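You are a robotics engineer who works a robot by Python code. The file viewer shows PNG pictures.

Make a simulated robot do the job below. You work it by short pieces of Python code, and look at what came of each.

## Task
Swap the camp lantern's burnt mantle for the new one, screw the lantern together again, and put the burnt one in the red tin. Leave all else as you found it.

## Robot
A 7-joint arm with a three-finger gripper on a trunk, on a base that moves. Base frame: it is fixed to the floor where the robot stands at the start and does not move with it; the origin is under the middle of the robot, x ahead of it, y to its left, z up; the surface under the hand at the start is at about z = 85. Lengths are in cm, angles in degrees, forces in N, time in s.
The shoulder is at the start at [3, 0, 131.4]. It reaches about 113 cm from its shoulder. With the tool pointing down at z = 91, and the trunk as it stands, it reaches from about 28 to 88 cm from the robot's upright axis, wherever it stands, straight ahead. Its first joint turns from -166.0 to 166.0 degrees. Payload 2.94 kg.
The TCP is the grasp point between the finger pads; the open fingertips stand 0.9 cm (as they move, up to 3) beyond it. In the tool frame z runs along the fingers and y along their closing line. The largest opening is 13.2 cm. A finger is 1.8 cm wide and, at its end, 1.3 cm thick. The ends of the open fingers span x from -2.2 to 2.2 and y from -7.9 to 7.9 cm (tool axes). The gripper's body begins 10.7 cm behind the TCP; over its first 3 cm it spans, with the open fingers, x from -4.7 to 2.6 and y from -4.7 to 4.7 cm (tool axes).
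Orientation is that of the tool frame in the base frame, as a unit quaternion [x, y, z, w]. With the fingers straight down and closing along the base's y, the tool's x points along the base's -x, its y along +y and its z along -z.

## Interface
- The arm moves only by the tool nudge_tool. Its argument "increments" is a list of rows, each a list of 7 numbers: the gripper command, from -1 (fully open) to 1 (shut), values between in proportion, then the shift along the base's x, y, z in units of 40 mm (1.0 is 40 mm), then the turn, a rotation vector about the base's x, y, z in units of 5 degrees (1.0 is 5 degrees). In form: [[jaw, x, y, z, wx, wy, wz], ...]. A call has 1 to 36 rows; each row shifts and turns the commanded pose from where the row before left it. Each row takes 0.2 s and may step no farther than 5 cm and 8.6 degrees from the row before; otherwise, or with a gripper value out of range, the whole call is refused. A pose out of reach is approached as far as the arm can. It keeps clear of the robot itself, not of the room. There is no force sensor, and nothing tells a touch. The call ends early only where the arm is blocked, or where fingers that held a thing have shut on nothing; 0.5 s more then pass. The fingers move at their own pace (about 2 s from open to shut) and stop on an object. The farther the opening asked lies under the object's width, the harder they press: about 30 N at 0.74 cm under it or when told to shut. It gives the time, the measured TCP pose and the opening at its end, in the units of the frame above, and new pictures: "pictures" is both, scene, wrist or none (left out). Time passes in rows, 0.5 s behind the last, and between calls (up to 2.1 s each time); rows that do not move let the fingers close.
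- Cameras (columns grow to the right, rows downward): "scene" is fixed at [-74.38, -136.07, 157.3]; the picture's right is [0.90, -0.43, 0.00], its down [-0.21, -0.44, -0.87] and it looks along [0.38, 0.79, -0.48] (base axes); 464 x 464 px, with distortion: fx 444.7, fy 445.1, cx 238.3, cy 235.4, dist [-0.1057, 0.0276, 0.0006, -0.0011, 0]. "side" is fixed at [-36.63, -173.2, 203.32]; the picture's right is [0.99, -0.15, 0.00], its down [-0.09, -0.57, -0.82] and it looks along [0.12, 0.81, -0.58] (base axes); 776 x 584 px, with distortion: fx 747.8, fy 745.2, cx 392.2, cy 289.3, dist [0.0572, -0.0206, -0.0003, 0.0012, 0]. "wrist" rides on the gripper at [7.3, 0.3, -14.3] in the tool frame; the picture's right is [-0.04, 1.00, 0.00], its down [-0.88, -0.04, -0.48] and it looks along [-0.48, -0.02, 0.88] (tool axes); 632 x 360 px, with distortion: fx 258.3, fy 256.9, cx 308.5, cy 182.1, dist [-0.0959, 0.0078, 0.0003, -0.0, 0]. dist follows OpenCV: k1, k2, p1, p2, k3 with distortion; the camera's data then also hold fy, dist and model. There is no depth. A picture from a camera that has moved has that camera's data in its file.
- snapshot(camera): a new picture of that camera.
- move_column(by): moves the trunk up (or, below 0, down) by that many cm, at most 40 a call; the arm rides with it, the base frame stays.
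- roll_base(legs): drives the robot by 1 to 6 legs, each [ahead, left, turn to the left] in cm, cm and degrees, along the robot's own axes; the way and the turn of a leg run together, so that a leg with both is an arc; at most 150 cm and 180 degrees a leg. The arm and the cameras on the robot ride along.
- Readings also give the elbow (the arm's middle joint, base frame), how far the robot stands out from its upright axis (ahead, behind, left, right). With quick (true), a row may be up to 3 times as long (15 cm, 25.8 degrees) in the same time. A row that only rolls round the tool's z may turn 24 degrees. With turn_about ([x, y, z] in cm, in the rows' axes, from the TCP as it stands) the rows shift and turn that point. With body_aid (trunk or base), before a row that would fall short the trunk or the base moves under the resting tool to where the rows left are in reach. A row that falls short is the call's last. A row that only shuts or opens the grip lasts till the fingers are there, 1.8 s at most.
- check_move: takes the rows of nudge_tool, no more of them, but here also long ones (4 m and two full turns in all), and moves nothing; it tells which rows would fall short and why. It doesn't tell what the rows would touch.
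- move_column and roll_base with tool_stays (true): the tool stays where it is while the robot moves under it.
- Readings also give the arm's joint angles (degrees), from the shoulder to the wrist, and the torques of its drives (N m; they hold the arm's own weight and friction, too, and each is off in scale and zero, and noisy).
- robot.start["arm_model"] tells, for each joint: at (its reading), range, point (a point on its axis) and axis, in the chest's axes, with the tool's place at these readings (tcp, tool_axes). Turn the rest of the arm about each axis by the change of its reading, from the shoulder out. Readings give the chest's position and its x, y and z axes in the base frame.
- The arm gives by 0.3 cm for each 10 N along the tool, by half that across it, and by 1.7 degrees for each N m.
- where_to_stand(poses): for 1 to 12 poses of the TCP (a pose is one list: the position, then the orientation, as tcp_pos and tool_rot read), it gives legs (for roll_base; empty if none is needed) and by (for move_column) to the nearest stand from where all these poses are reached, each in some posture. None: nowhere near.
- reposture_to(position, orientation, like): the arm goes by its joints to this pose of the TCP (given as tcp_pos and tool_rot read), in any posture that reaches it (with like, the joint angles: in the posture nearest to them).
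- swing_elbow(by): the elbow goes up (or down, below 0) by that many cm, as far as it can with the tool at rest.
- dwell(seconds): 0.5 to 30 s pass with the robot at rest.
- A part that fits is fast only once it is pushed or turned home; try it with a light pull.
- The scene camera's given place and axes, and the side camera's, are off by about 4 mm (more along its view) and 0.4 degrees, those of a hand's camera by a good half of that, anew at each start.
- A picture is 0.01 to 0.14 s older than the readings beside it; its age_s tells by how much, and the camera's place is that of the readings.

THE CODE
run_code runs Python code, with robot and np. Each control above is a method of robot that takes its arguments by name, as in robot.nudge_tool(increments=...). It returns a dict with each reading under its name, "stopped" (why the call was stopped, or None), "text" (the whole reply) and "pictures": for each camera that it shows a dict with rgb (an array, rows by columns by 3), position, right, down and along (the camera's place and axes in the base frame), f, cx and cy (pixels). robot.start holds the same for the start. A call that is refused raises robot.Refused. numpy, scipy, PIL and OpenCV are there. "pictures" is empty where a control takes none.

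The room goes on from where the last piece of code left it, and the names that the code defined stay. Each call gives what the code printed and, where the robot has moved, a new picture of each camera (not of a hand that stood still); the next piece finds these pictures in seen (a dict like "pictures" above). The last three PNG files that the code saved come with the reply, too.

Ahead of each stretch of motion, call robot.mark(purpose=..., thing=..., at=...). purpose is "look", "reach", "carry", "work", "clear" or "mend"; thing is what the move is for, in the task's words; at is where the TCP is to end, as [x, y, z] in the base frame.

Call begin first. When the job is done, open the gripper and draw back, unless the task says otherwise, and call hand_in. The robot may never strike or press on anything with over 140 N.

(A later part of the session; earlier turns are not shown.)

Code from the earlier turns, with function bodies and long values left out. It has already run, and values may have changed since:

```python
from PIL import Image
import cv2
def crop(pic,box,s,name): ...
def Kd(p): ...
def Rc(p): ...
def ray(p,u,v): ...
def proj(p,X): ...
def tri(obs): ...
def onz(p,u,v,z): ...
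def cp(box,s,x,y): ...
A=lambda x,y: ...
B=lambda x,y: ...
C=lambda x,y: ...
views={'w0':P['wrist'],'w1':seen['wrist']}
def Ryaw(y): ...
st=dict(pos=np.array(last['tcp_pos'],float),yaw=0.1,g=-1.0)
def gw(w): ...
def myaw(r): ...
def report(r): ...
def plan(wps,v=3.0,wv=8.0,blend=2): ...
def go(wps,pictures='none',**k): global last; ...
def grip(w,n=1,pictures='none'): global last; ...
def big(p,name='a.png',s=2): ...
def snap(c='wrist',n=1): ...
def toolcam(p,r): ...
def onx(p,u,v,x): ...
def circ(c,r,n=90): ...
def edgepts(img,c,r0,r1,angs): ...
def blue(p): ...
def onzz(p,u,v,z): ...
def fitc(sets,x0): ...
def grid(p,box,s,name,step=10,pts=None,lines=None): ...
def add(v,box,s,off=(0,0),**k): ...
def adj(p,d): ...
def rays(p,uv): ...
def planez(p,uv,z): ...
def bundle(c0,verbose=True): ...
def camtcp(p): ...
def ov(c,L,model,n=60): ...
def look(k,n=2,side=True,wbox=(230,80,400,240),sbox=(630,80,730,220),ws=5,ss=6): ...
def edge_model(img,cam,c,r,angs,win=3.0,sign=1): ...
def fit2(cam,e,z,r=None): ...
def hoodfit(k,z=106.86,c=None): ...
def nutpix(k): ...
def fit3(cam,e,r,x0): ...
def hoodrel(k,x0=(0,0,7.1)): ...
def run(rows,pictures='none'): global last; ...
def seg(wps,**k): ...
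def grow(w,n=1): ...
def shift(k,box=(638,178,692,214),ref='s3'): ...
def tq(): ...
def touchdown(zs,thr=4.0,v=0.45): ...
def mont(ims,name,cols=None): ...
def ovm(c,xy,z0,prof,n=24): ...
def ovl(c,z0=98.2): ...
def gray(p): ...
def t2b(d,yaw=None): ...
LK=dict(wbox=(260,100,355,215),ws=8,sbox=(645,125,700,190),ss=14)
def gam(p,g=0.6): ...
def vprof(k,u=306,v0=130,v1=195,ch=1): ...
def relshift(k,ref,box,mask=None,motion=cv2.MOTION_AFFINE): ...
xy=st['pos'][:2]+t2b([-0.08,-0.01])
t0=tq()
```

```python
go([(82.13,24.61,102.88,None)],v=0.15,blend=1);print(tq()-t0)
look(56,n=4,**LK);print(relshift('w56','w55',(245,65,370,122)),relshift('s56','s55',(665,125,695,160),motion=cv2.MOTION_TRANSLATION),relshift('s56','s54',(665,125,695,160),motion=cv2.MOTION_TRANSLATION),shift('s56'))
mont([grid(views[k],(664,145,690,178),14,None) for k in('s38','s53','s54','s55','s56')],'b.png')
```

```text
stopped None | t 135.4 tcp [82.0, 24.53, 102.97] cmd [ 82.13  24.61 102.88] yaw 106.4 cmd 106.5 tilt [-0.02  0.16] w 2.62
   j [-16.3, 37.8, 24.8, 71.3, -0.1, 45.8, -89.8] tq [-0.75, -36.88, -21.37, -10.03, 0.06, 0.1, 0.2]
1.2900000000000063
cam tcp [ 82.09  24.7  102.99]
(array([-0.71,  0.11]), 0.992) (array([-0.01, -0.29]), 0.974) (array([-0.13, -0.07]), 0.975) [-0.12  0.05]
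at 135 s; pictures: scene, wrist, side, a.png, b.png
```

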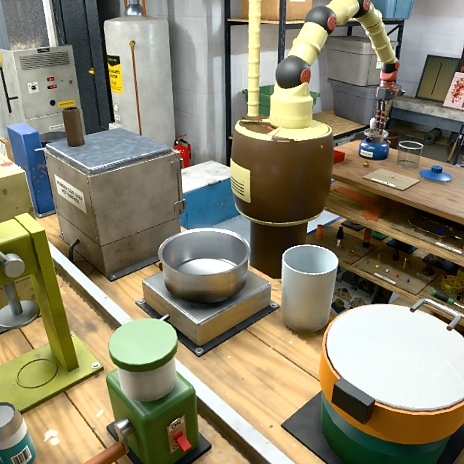

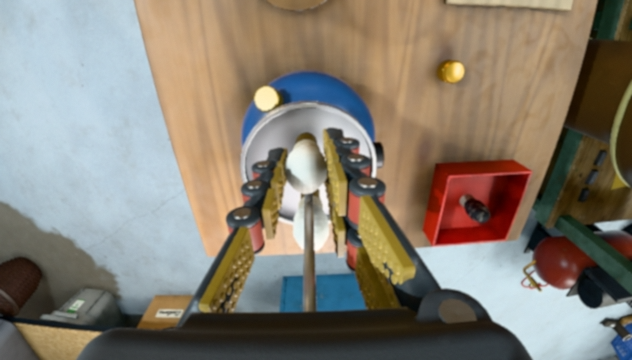

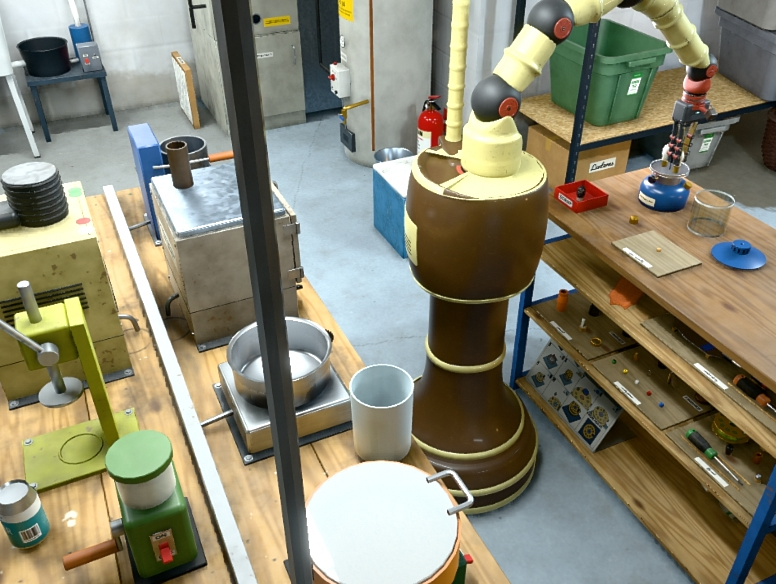

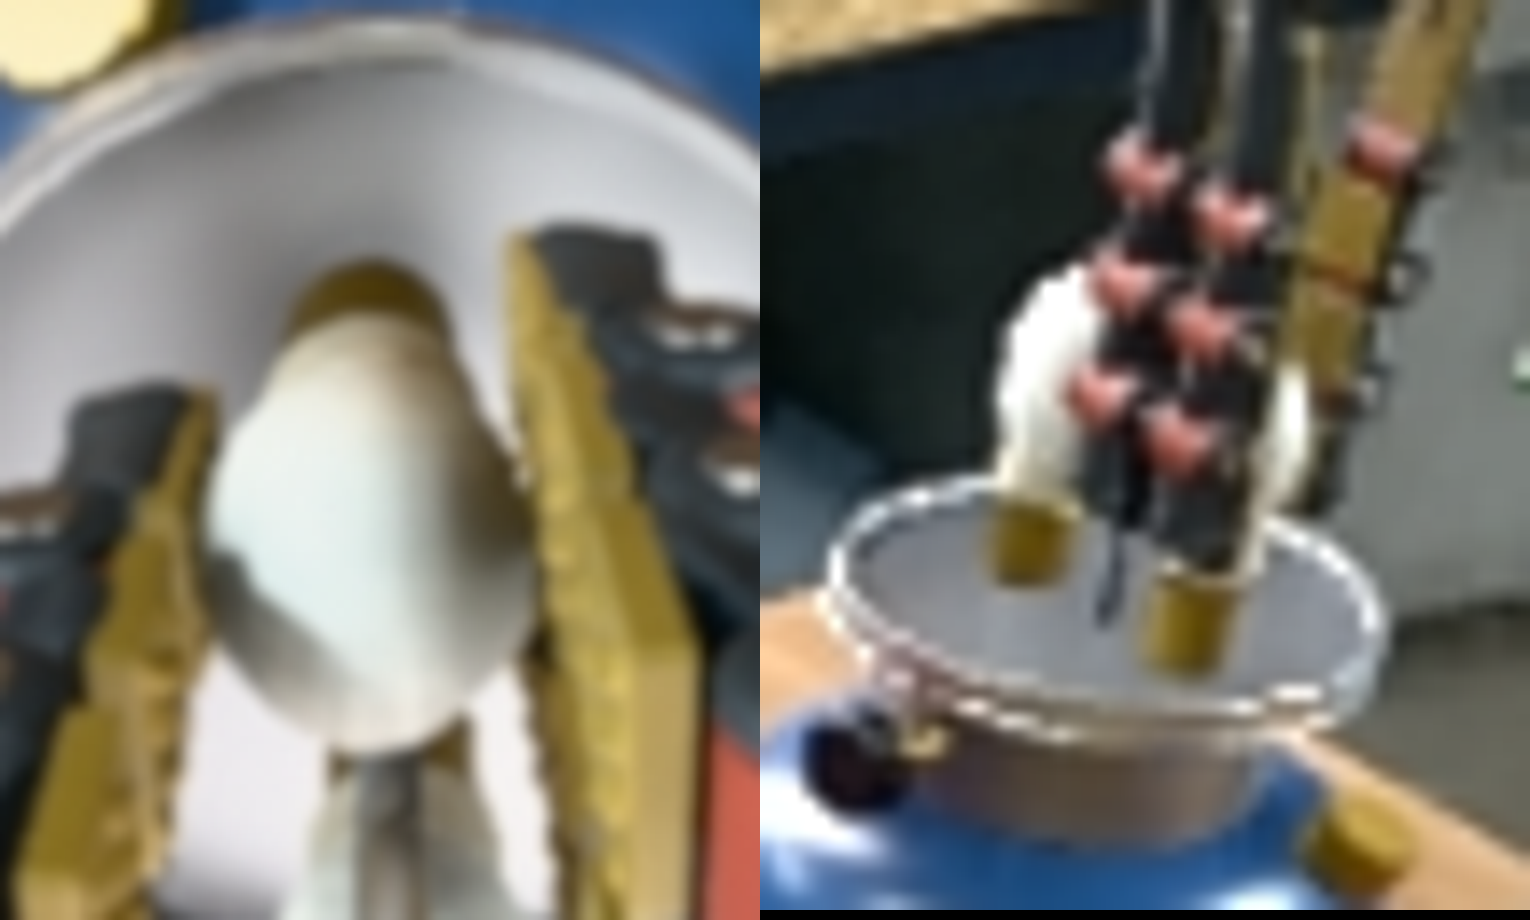

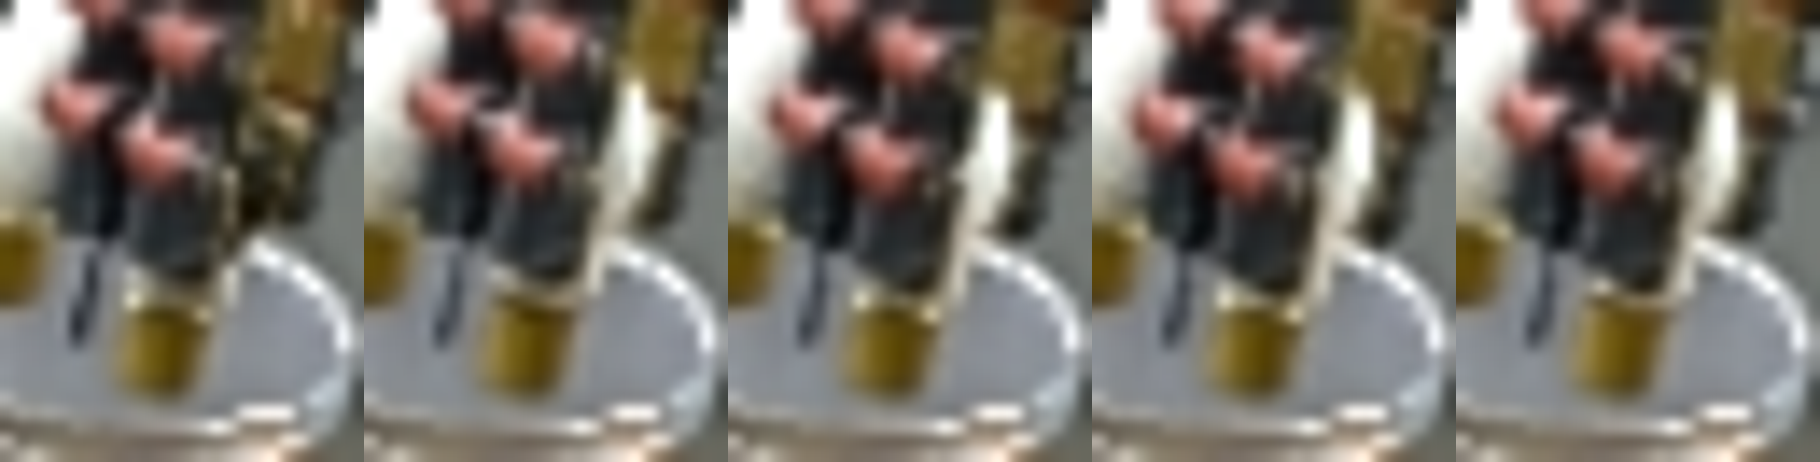

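```python
T=cv2.MOTION_TRANSLATION
print('mantle',relshift('w38','w37',(294,139,320,186),motion=T),'collar',relshift('w38','w37',(292,139,320,150),motion=T),'burner',relshift('w38','w37',(294,126,319,137),motion=T),'tray',relshift('w38','w37',(245,65,370,122)),'white',relshift('w38','w37',(290,200,328,255),motion=T),'rod',relshift('w38','w37',(298,280,322,308),motion=T))
mont([grid(views[k],(286,124,328,156),15,None) for k in('w37','w38','w39','w54','w55','w56')],'a.png',3)
mont([grid(views[k],(285,185,335,260),6,None) for k in('w37','w38','w39','w54','w55','w56')],'b.png')
```

```text
mantle (array([-0.57,  0.17]), 0.96) collar (array([-0.51,  0.19]), 0.966) burner (array([-0.  , -0.01]), 0.997) tray (array([ 0.1 , -0.05]), 0.993) white (array([-0.27, -0.53]), 0.973) rod (array([-0.44, -2.22]), 0.747)
at 135 s; pictures: a.png, b.png
```

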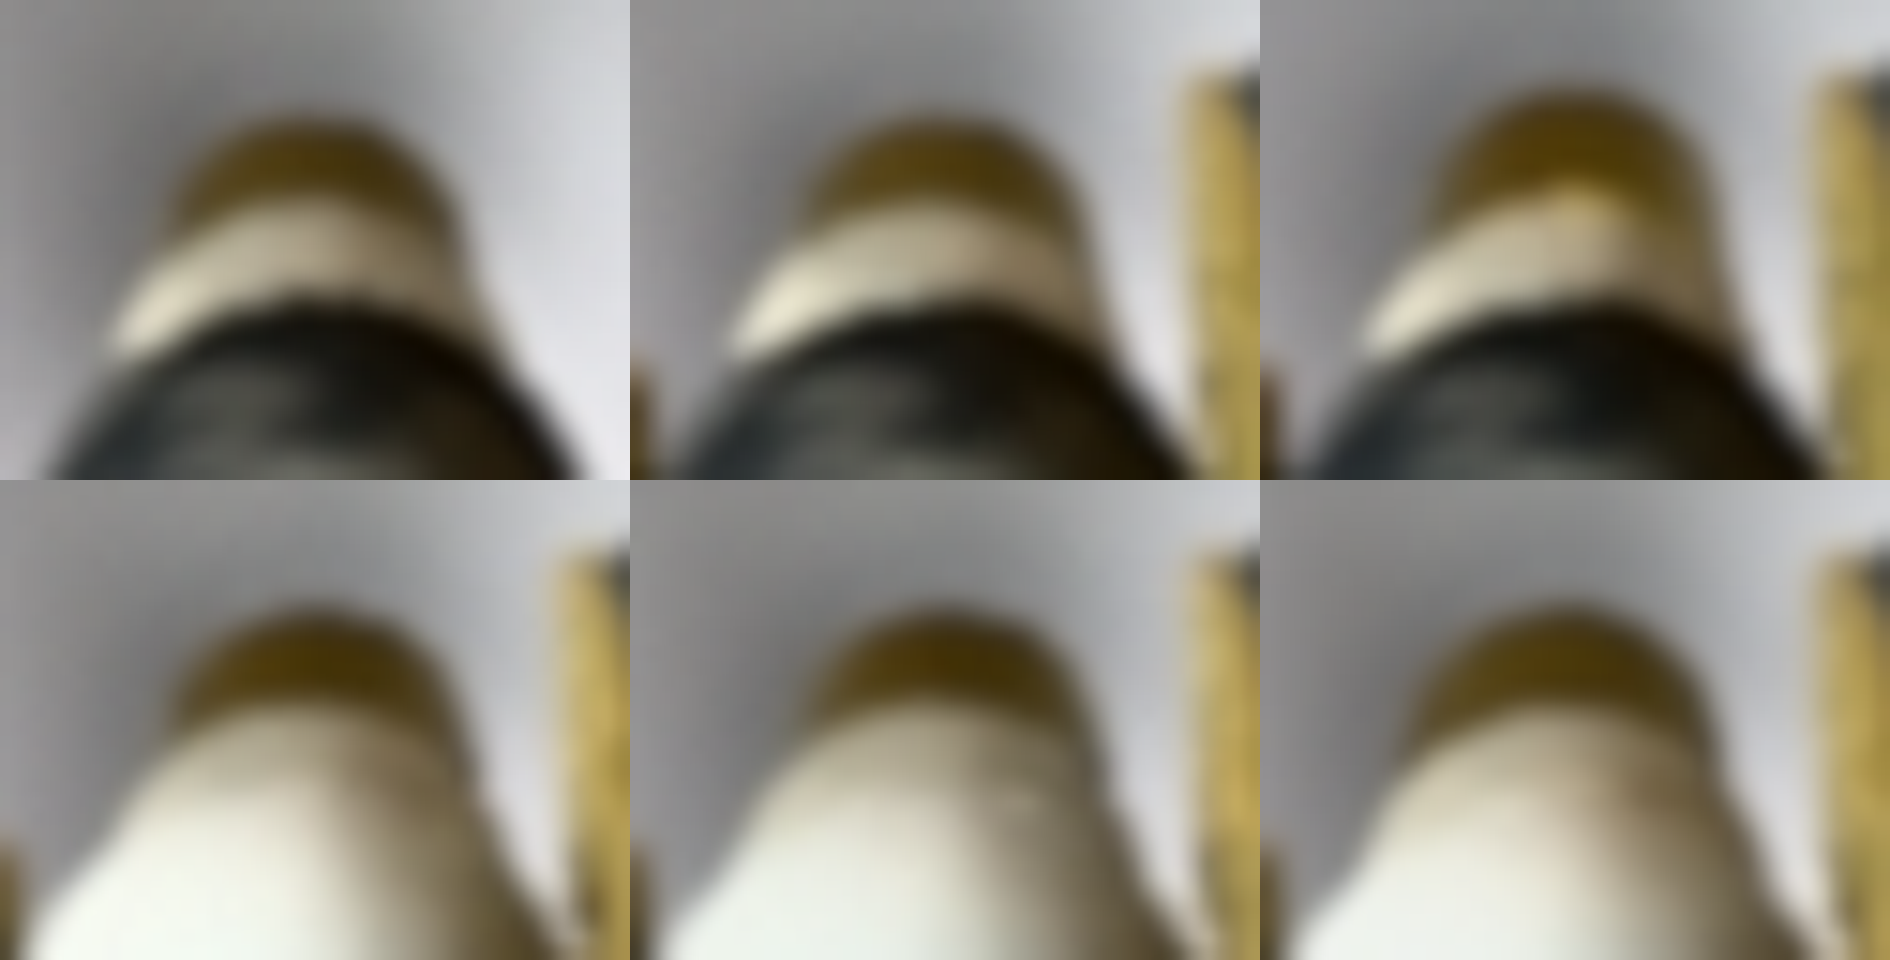

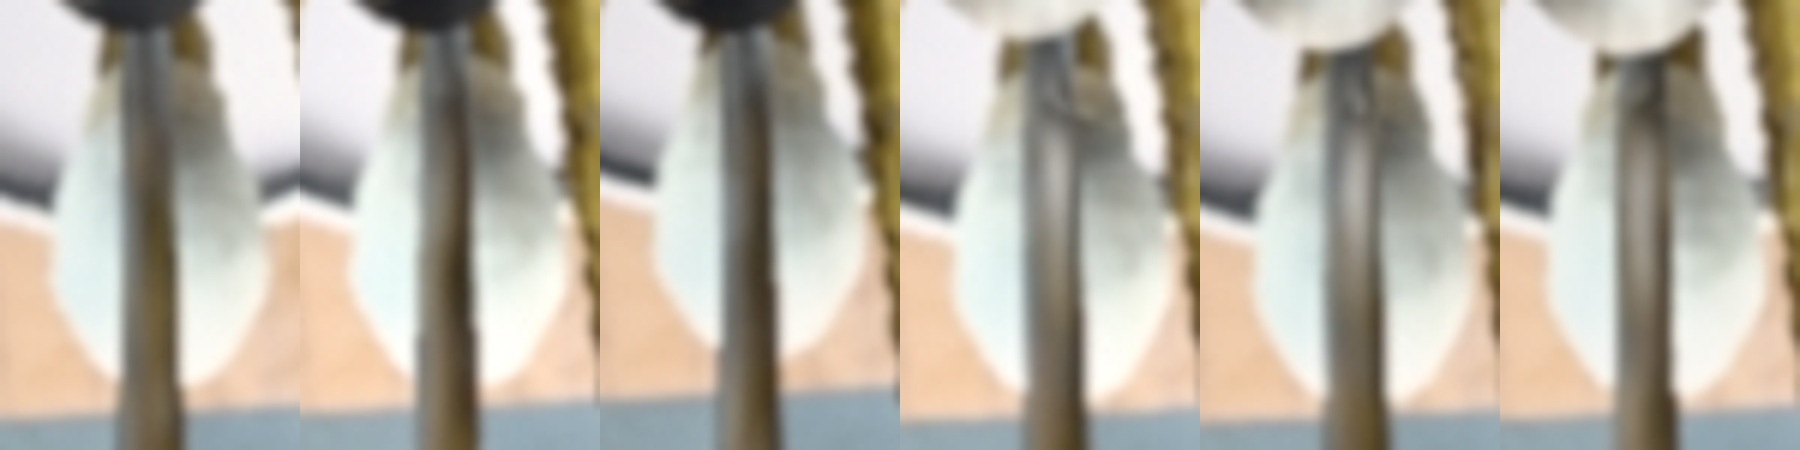

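```python
go([(82.15,24.62,103.15,None)],v=0.15,blend=1);print(tq()-t0)
look(57,n=3,**LK);print(relshift('s57','s55',(665,125,695,160),motion=T))
```

```text
stopped None | t 136.2 tcp [82.04, 24.61, 103.15] cmd [ 82.15  24.62 103.15] yaw 106.4 cmd 106.5 tilt [0.14 0.18] w 2.62
   j [-16.4, 37.8, 24.7, 71.2, -0.1, 46.1, -89.8] tq [-1.69, -38.08, -22.31, -10.15, 0.02, 0.03, 0.17]
-0.9699999999999989
cam tcp [ 82.11  24.69 103.23]
(array([ 0.31, -0.77]), 0.951)
at 136 s; pictures: scene, wrist, side, a.png
```

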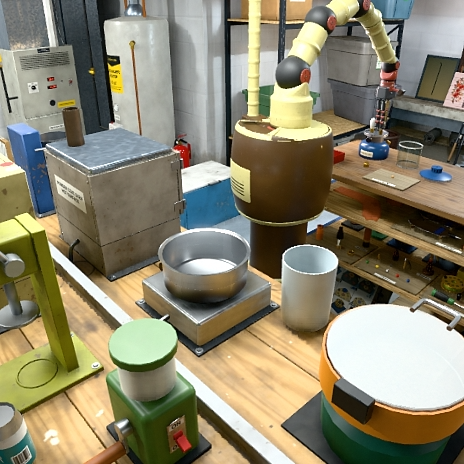

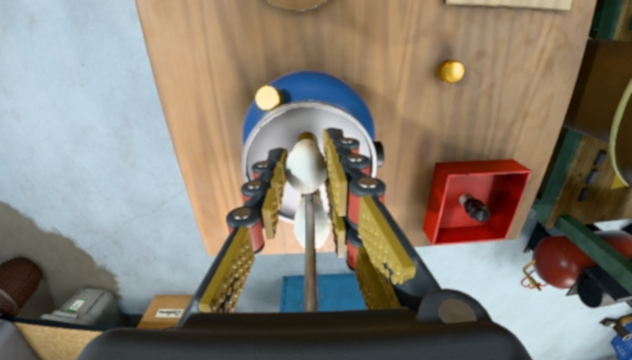

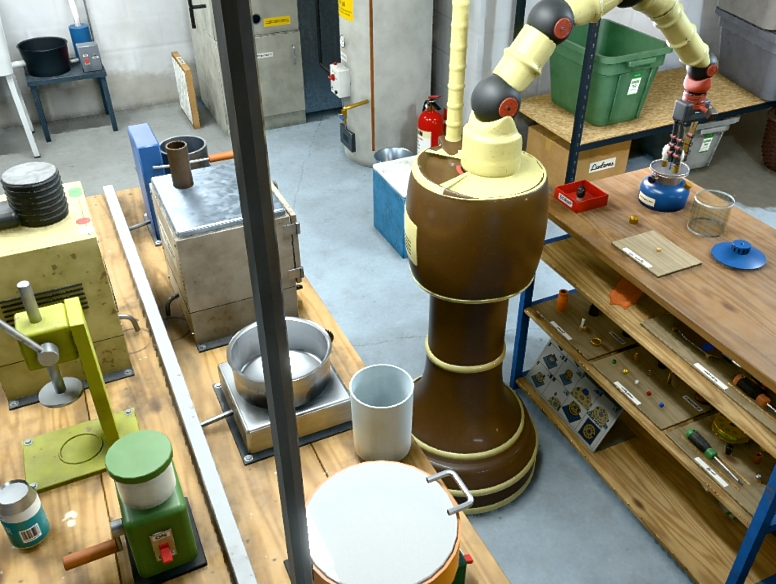

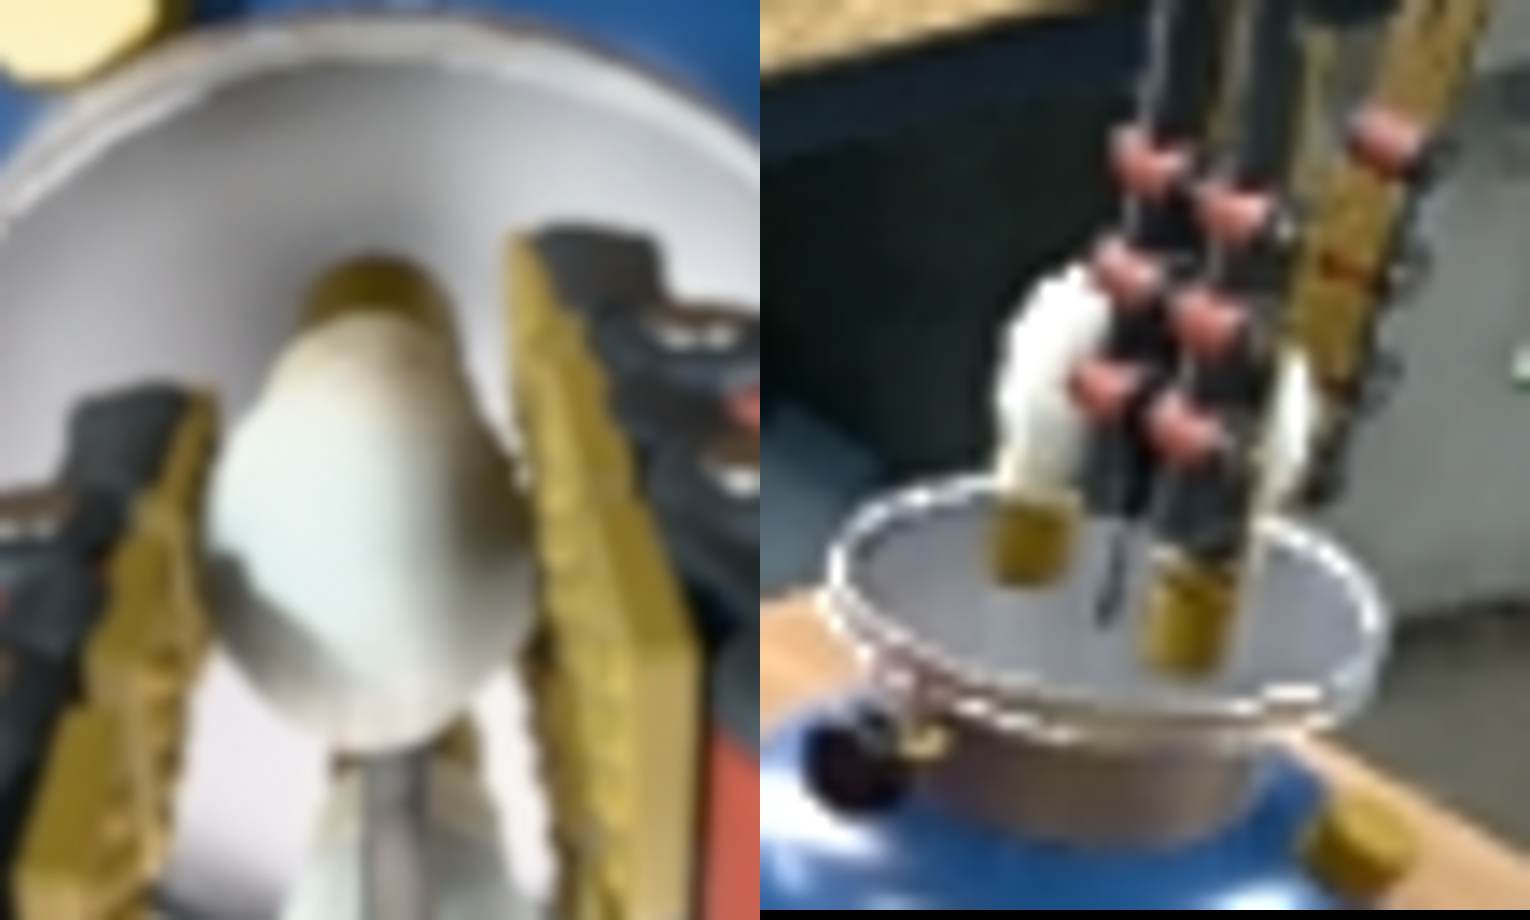

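```python
run(seg([(None,None,104.7,None)],v=0.5,blend=1)+seg([(None,None,102.8,None)],v=0.3,blend=1)+seg([(82.07,24.6,102.0,None)],v=0.2,blend=1)+grow(2.42,2));print(tq()-t0)
look(58,n=3,**LK);print(relshift('s58','s55',(665,125,695,160),motion=T),shift('s58'))
```

```text
stopped None | t 139.8 tcp [82.06, 24.68, 102.41] cmd [ 82.07  24.6  102.  ] yaw 106.4 cmd 106.5 tilt [-0.02  0.16] w 2.56
   j [-16.4, 38.4, 25.0, 70.9, -0.1, 45.5, -89.8] tq [-0.99, -34.25, -19.73, -9.19, 0.0, -0.33, 0.16]
6.400000000000006
cam tcp [ 82.15  24.61 102.32]
(array([-0.53,  1.22]), 0.93) [-0.15  0.06]
at 140 s; pictures: scene, wrist, side, a.png
```

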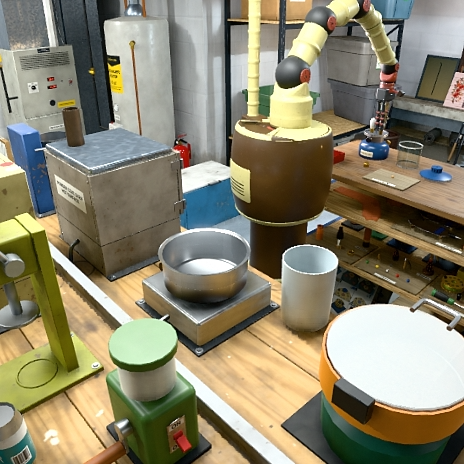

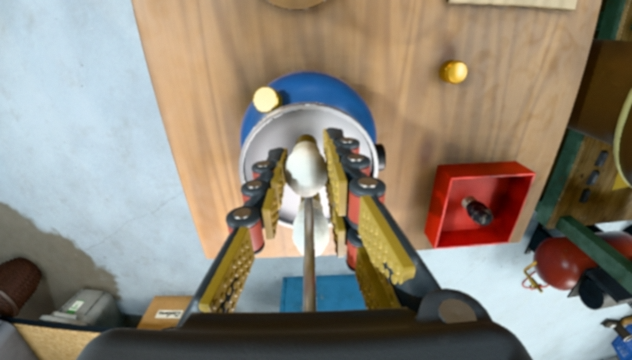

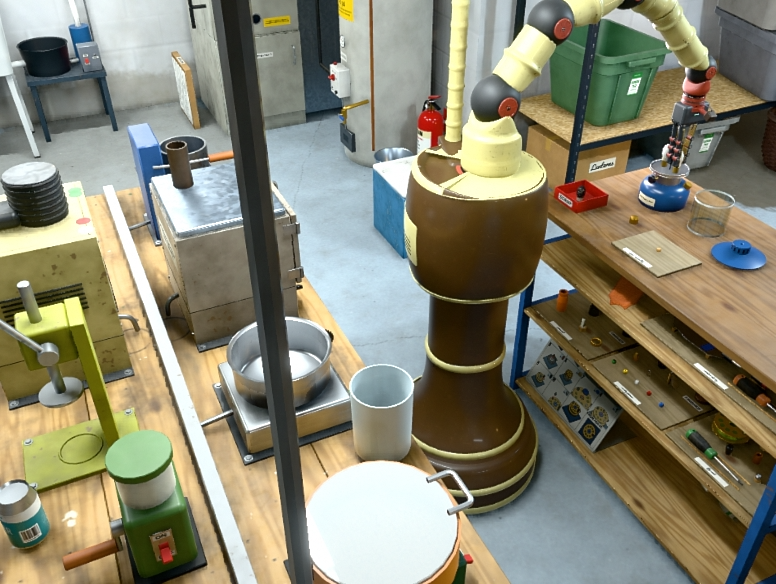

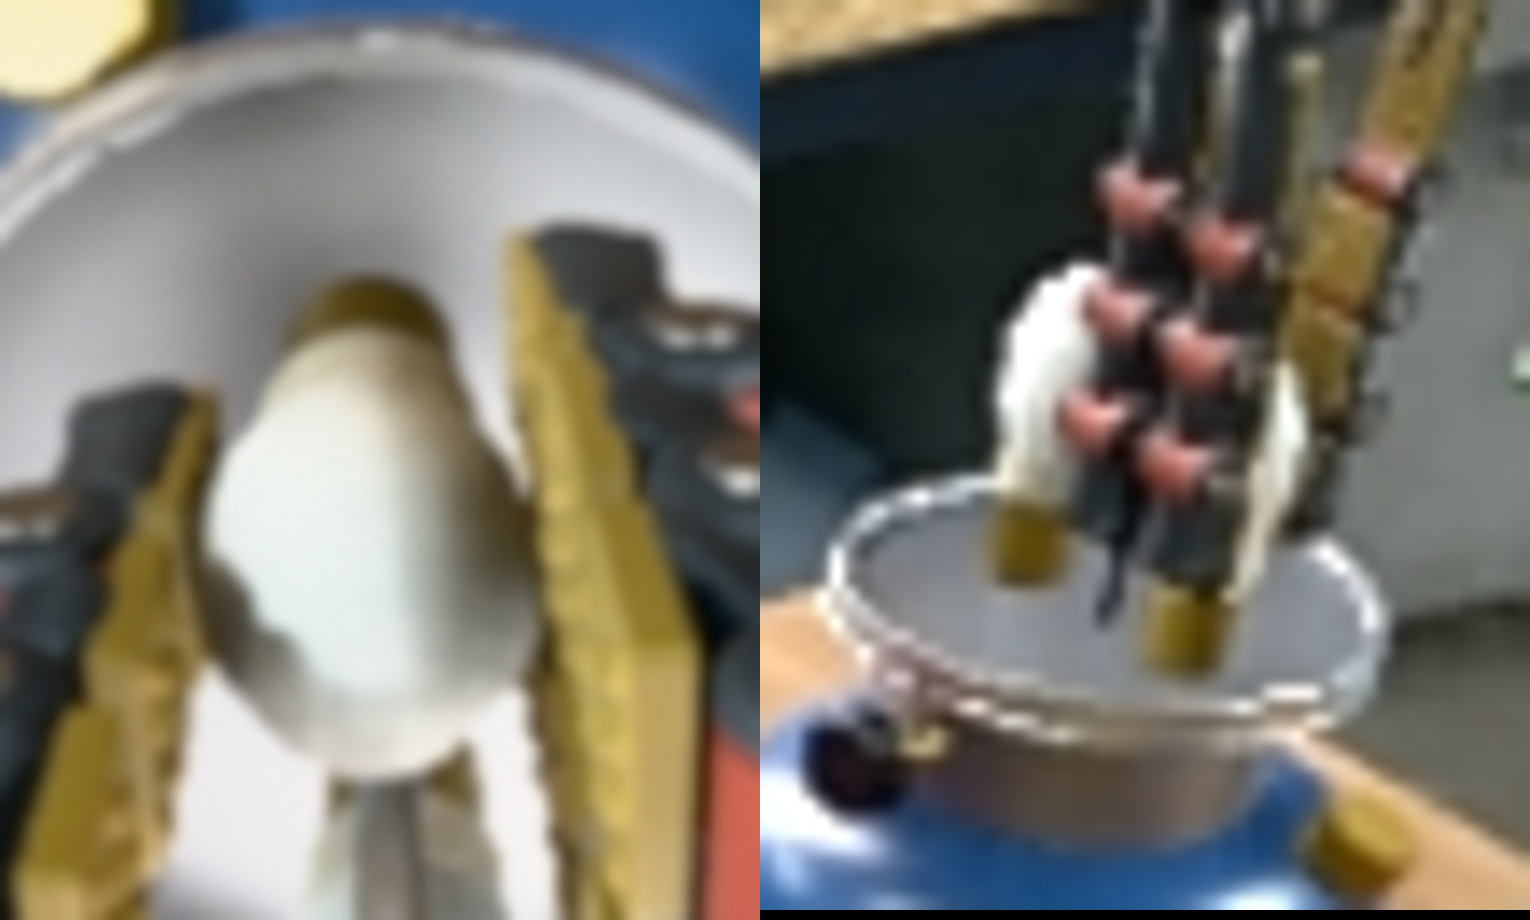

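```python
robot.mark(purpose="clear",thing="the new mantle",at=[82.15,24.55,108])
run(seg([(82.13,24.61,102.15,None)],blend=1)+grow(4.6)+seg([(82.15,24.5,107.5,None,4.7)],v=1.6))
look(59,n=3,wbox=(250,60,370,220),ws=7,sbox=(640,100,720,200),ss=10);Image.open('a.png').save('b.png')
robot.mark(purpose="reach",thing="the glass globe",at=[87,9,92.35])
go([(83.3,20.5,109,105,6),(87,9,104,100,13.2),(87,9,100,100,13.2,2)],v=2.8)
look(60,n=6,wbox=(170,40,450,310),ws=3,sbox=(648,135,692,183),ss=20)
mont([grid(views[k],(648,135,692,183),20,None) for k in('s34','s60')],'c.png')
print(relshift('w60','w35',(225,50,390,215)))
```

```text
stopped None | t 142.1 tcp [82.14, 24.51, 107.58] cmd [ 82.15  24.5  107.5 ] yaw 106.4 cmd 106.5 tilt [0.14 0.18] w 4.63
   j [-16.2, 34.7, 23.4, 72.0, -0.1, 49.6, -89.9] tq [-0.89, -36.52, -22.27, -10.7, -0.15, 0.26, 0.18]
cam tcp [ 82.28  24.47 107.67]
stopped None | t 144.5 tcp [87.03, 9.14, 100.15] cmd [ 87.   9. 100.] yaw 99.8 cmd 100.0 tilt [-0.18  0.15] w 13.19
   j [-3.1, 43.0, 24.0, 66.4, 0.0, 46.2, -96.5] tq [-2.19, -39.34, -21.6, -9.98, -0.12, 0.08, 0.23]
cam tcp [ 87.14   9.13 100.29]
(array([ 1.39, -1.1 ]), 0.979)
at 144 s; pictures: scene, wrist, side, b.png, a.png, c.png
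```

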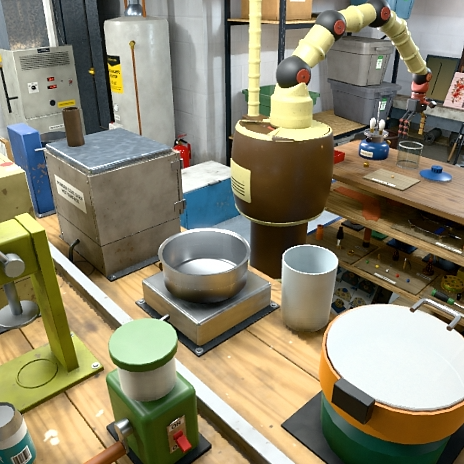

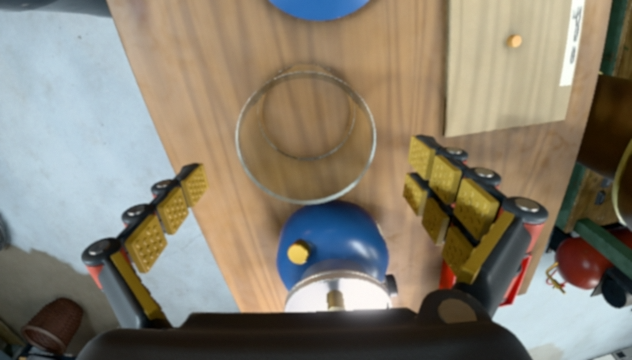

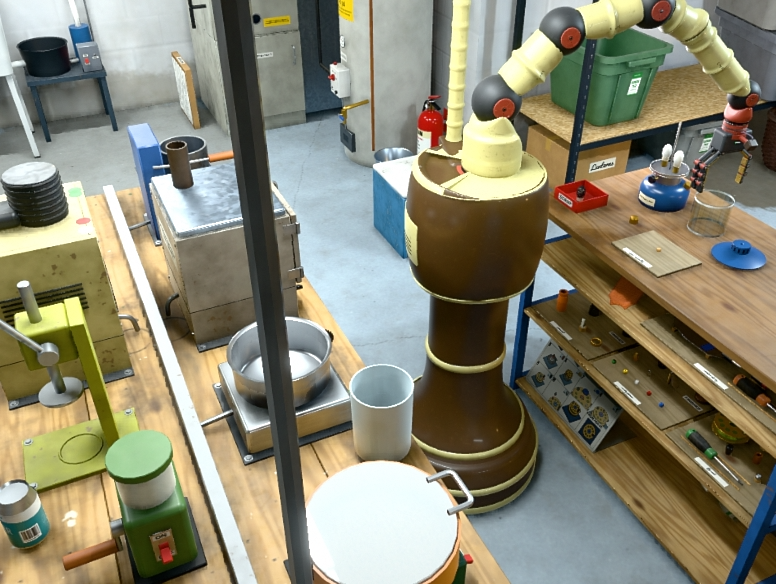

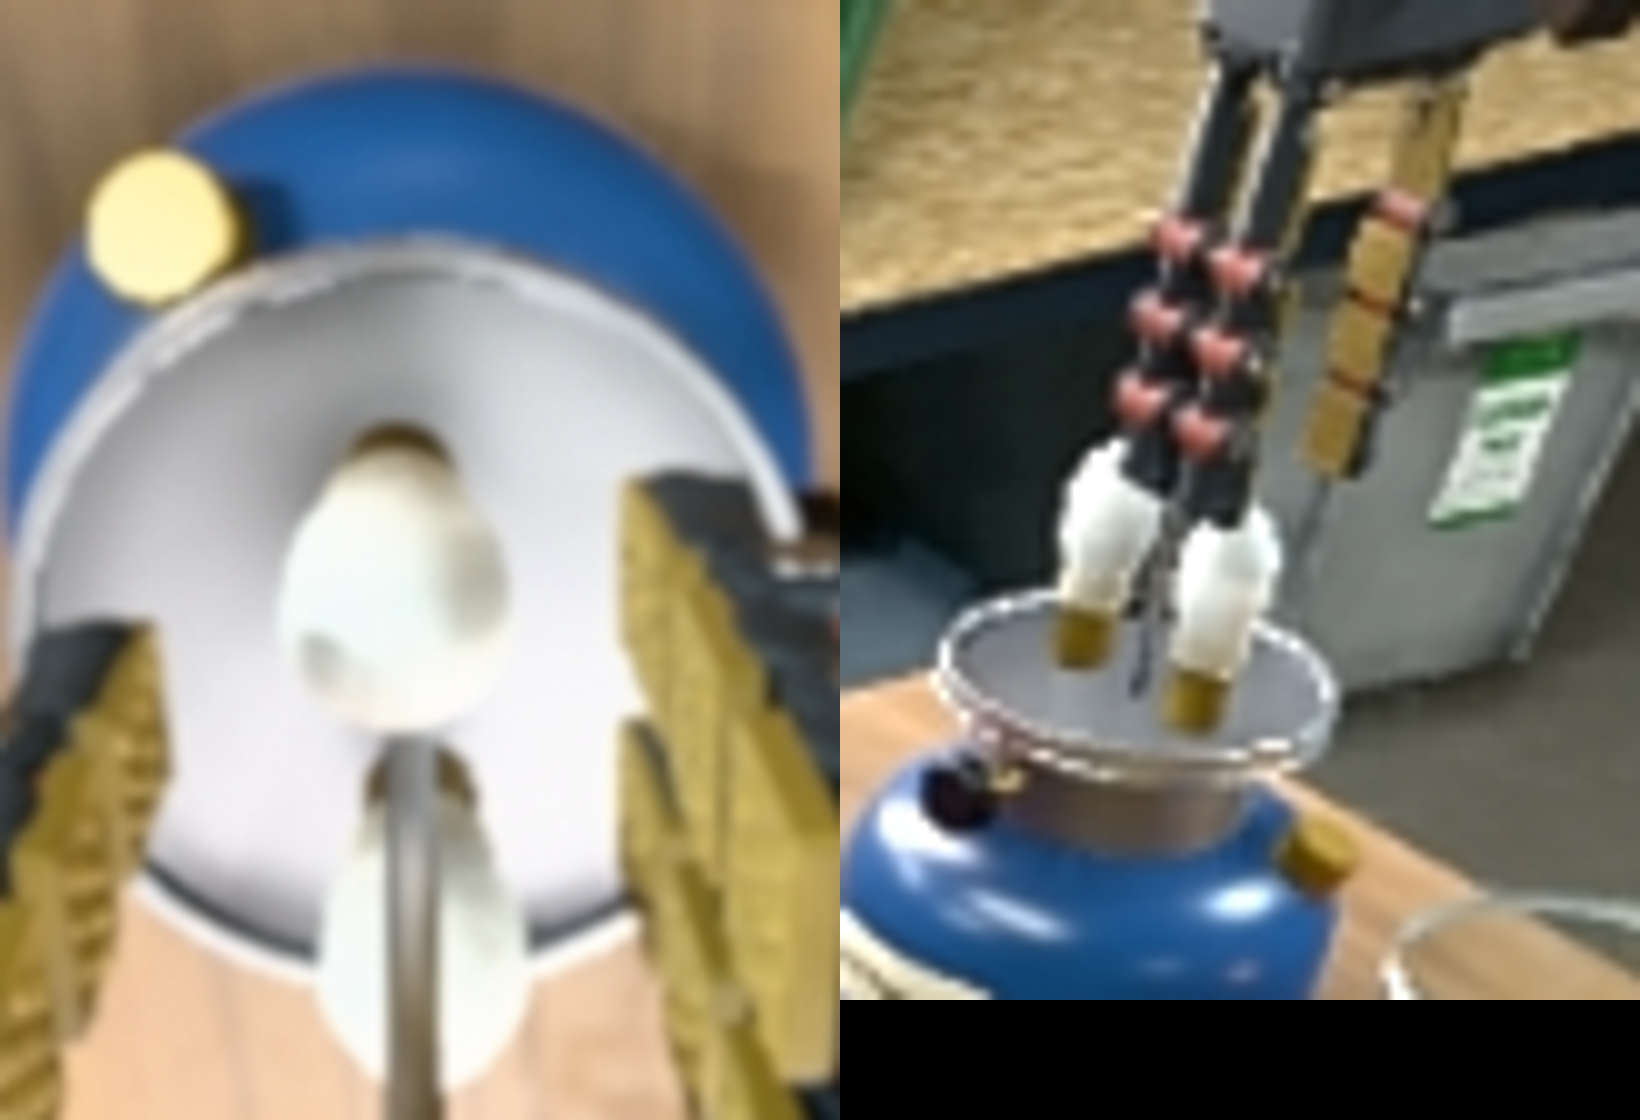

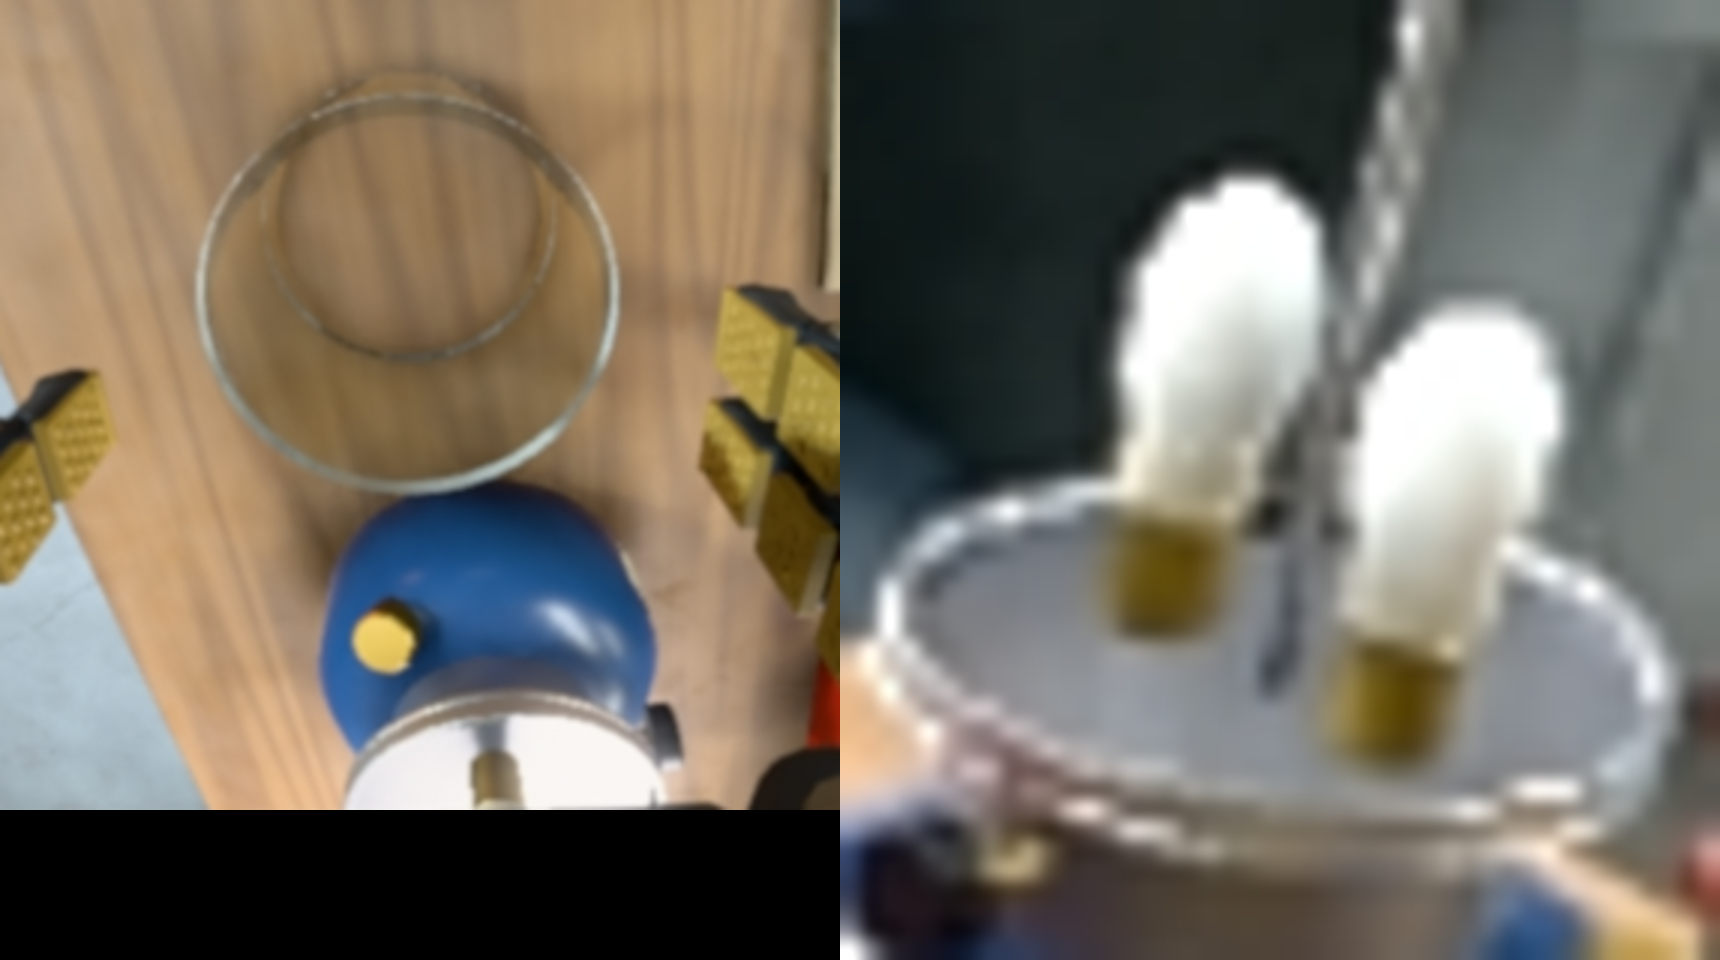

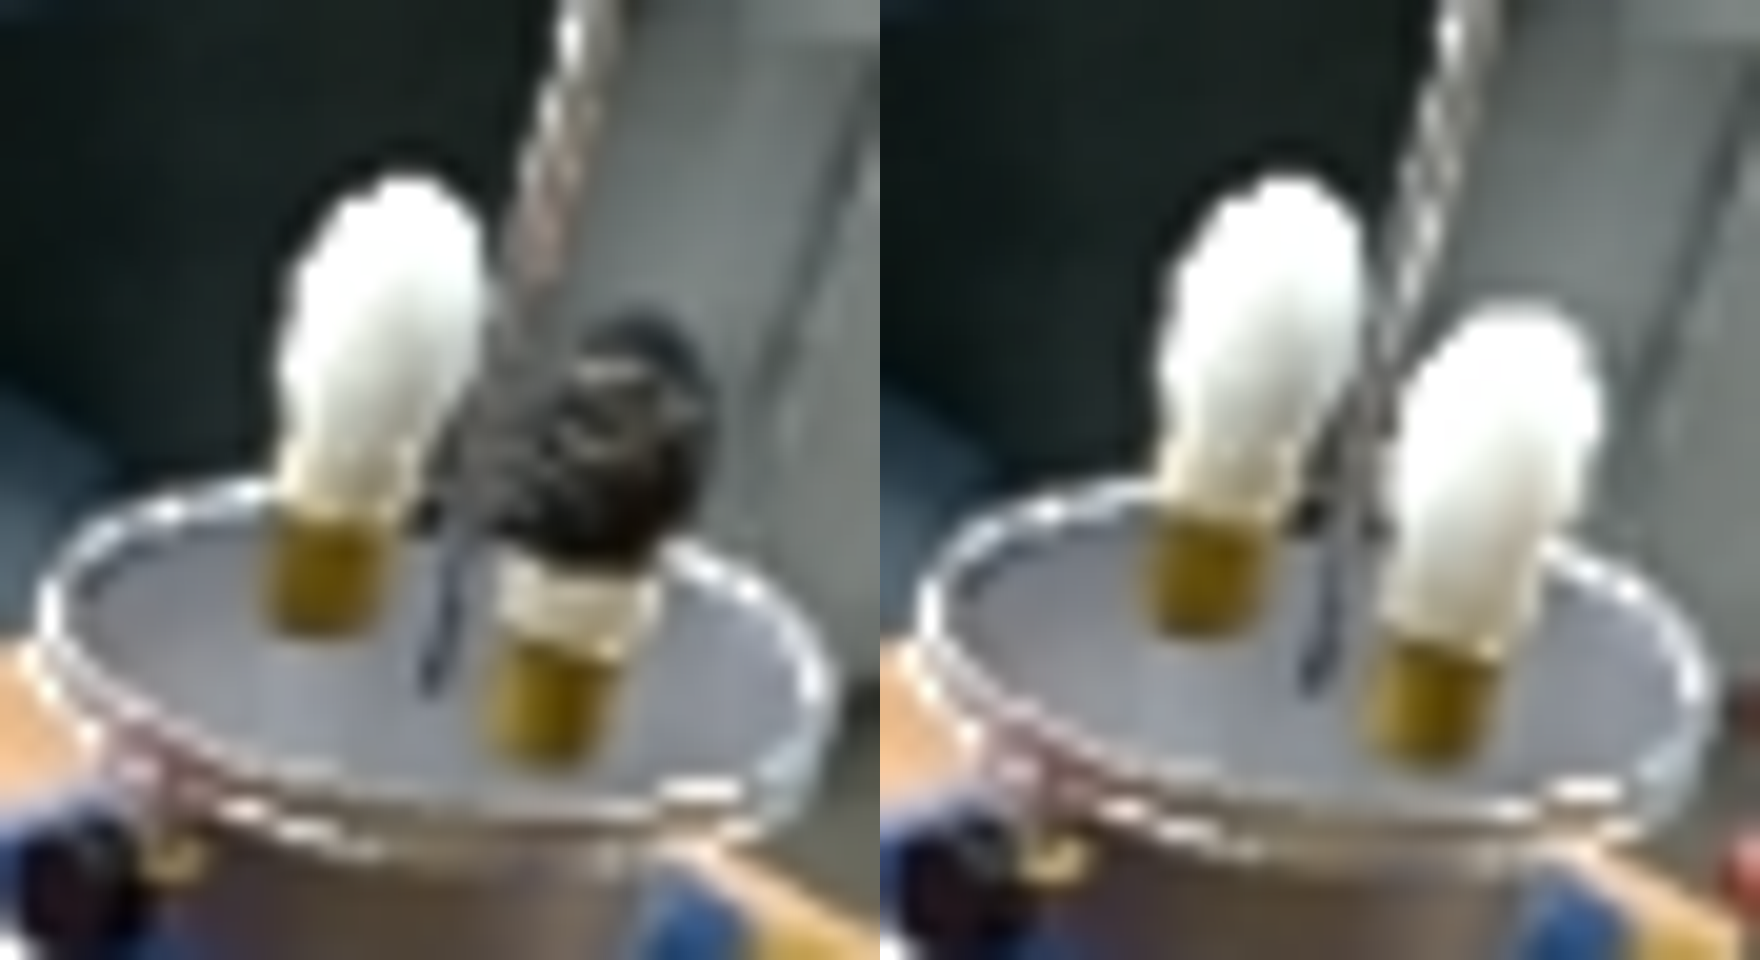

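```python
LG=dict(wbox=(170,40,450,310),ws=4)
run(seg([(87,9,92.35,100,13.2)],v=1.8)+seg([(None,None,None,None,11.5)],blend=1)+grow(10.3,2))
look(61,**LG);print('globe in hand vs before',relshift('w61','w34',(235,235,375,282),motion=T),relshift('w61','w34',(245,80,375,112),motion=T))
robot.mark(purpose="carry",thing="the glass globe, back onto the lantern",at=[81.38,26.98,103.8])
go([(None,None,95,None,None,1.5),(87,9,117,None),(86.5,11,122.5,None),(81.38,26.98,122.5,None),(None,None,121,None,None,1.5)],v=3.2)
look(62,**LG)
```

```text
stopped None | t 147.9 tcp [86.98, 9.06, 92.39] cmd [87.    9.   92.35] yaw 99.8 cmd 100.0 tilt [-0.03  0.32] w 10.8
   j [-3.1, 49.8, 25.4, 63.0, -0.3, 41.6, -96.3] tq [-1.89, -40.51, -21.13, -9.36, 0.07, 0.1, 0.1]
cam tcp [87.03  9.03 92.5 ]
globe in hand vs before (array([-0.26, -0.98]), 0.995) (array([-0.03,  0.22]), 0.942)
stopped None | t 152.1 tcp [81.36, 27.02, 121.15] cmd [ 81.38  26.98 121.  ] yaw 99.7 cmd 100.0 tilt [0.06 0.25] w 10.76
   j [-18.4, 27.9, 18.6, 70.9, -0.2, 62.5, -81.1] tq [-1.96, -36.79, -22.47, -12.31, -0.09, 0.1, 0.2]
cam tcp [ 81.41  27.04 121.4 ]
at 152 s; pictures: scene, wrist, side, a.png
```

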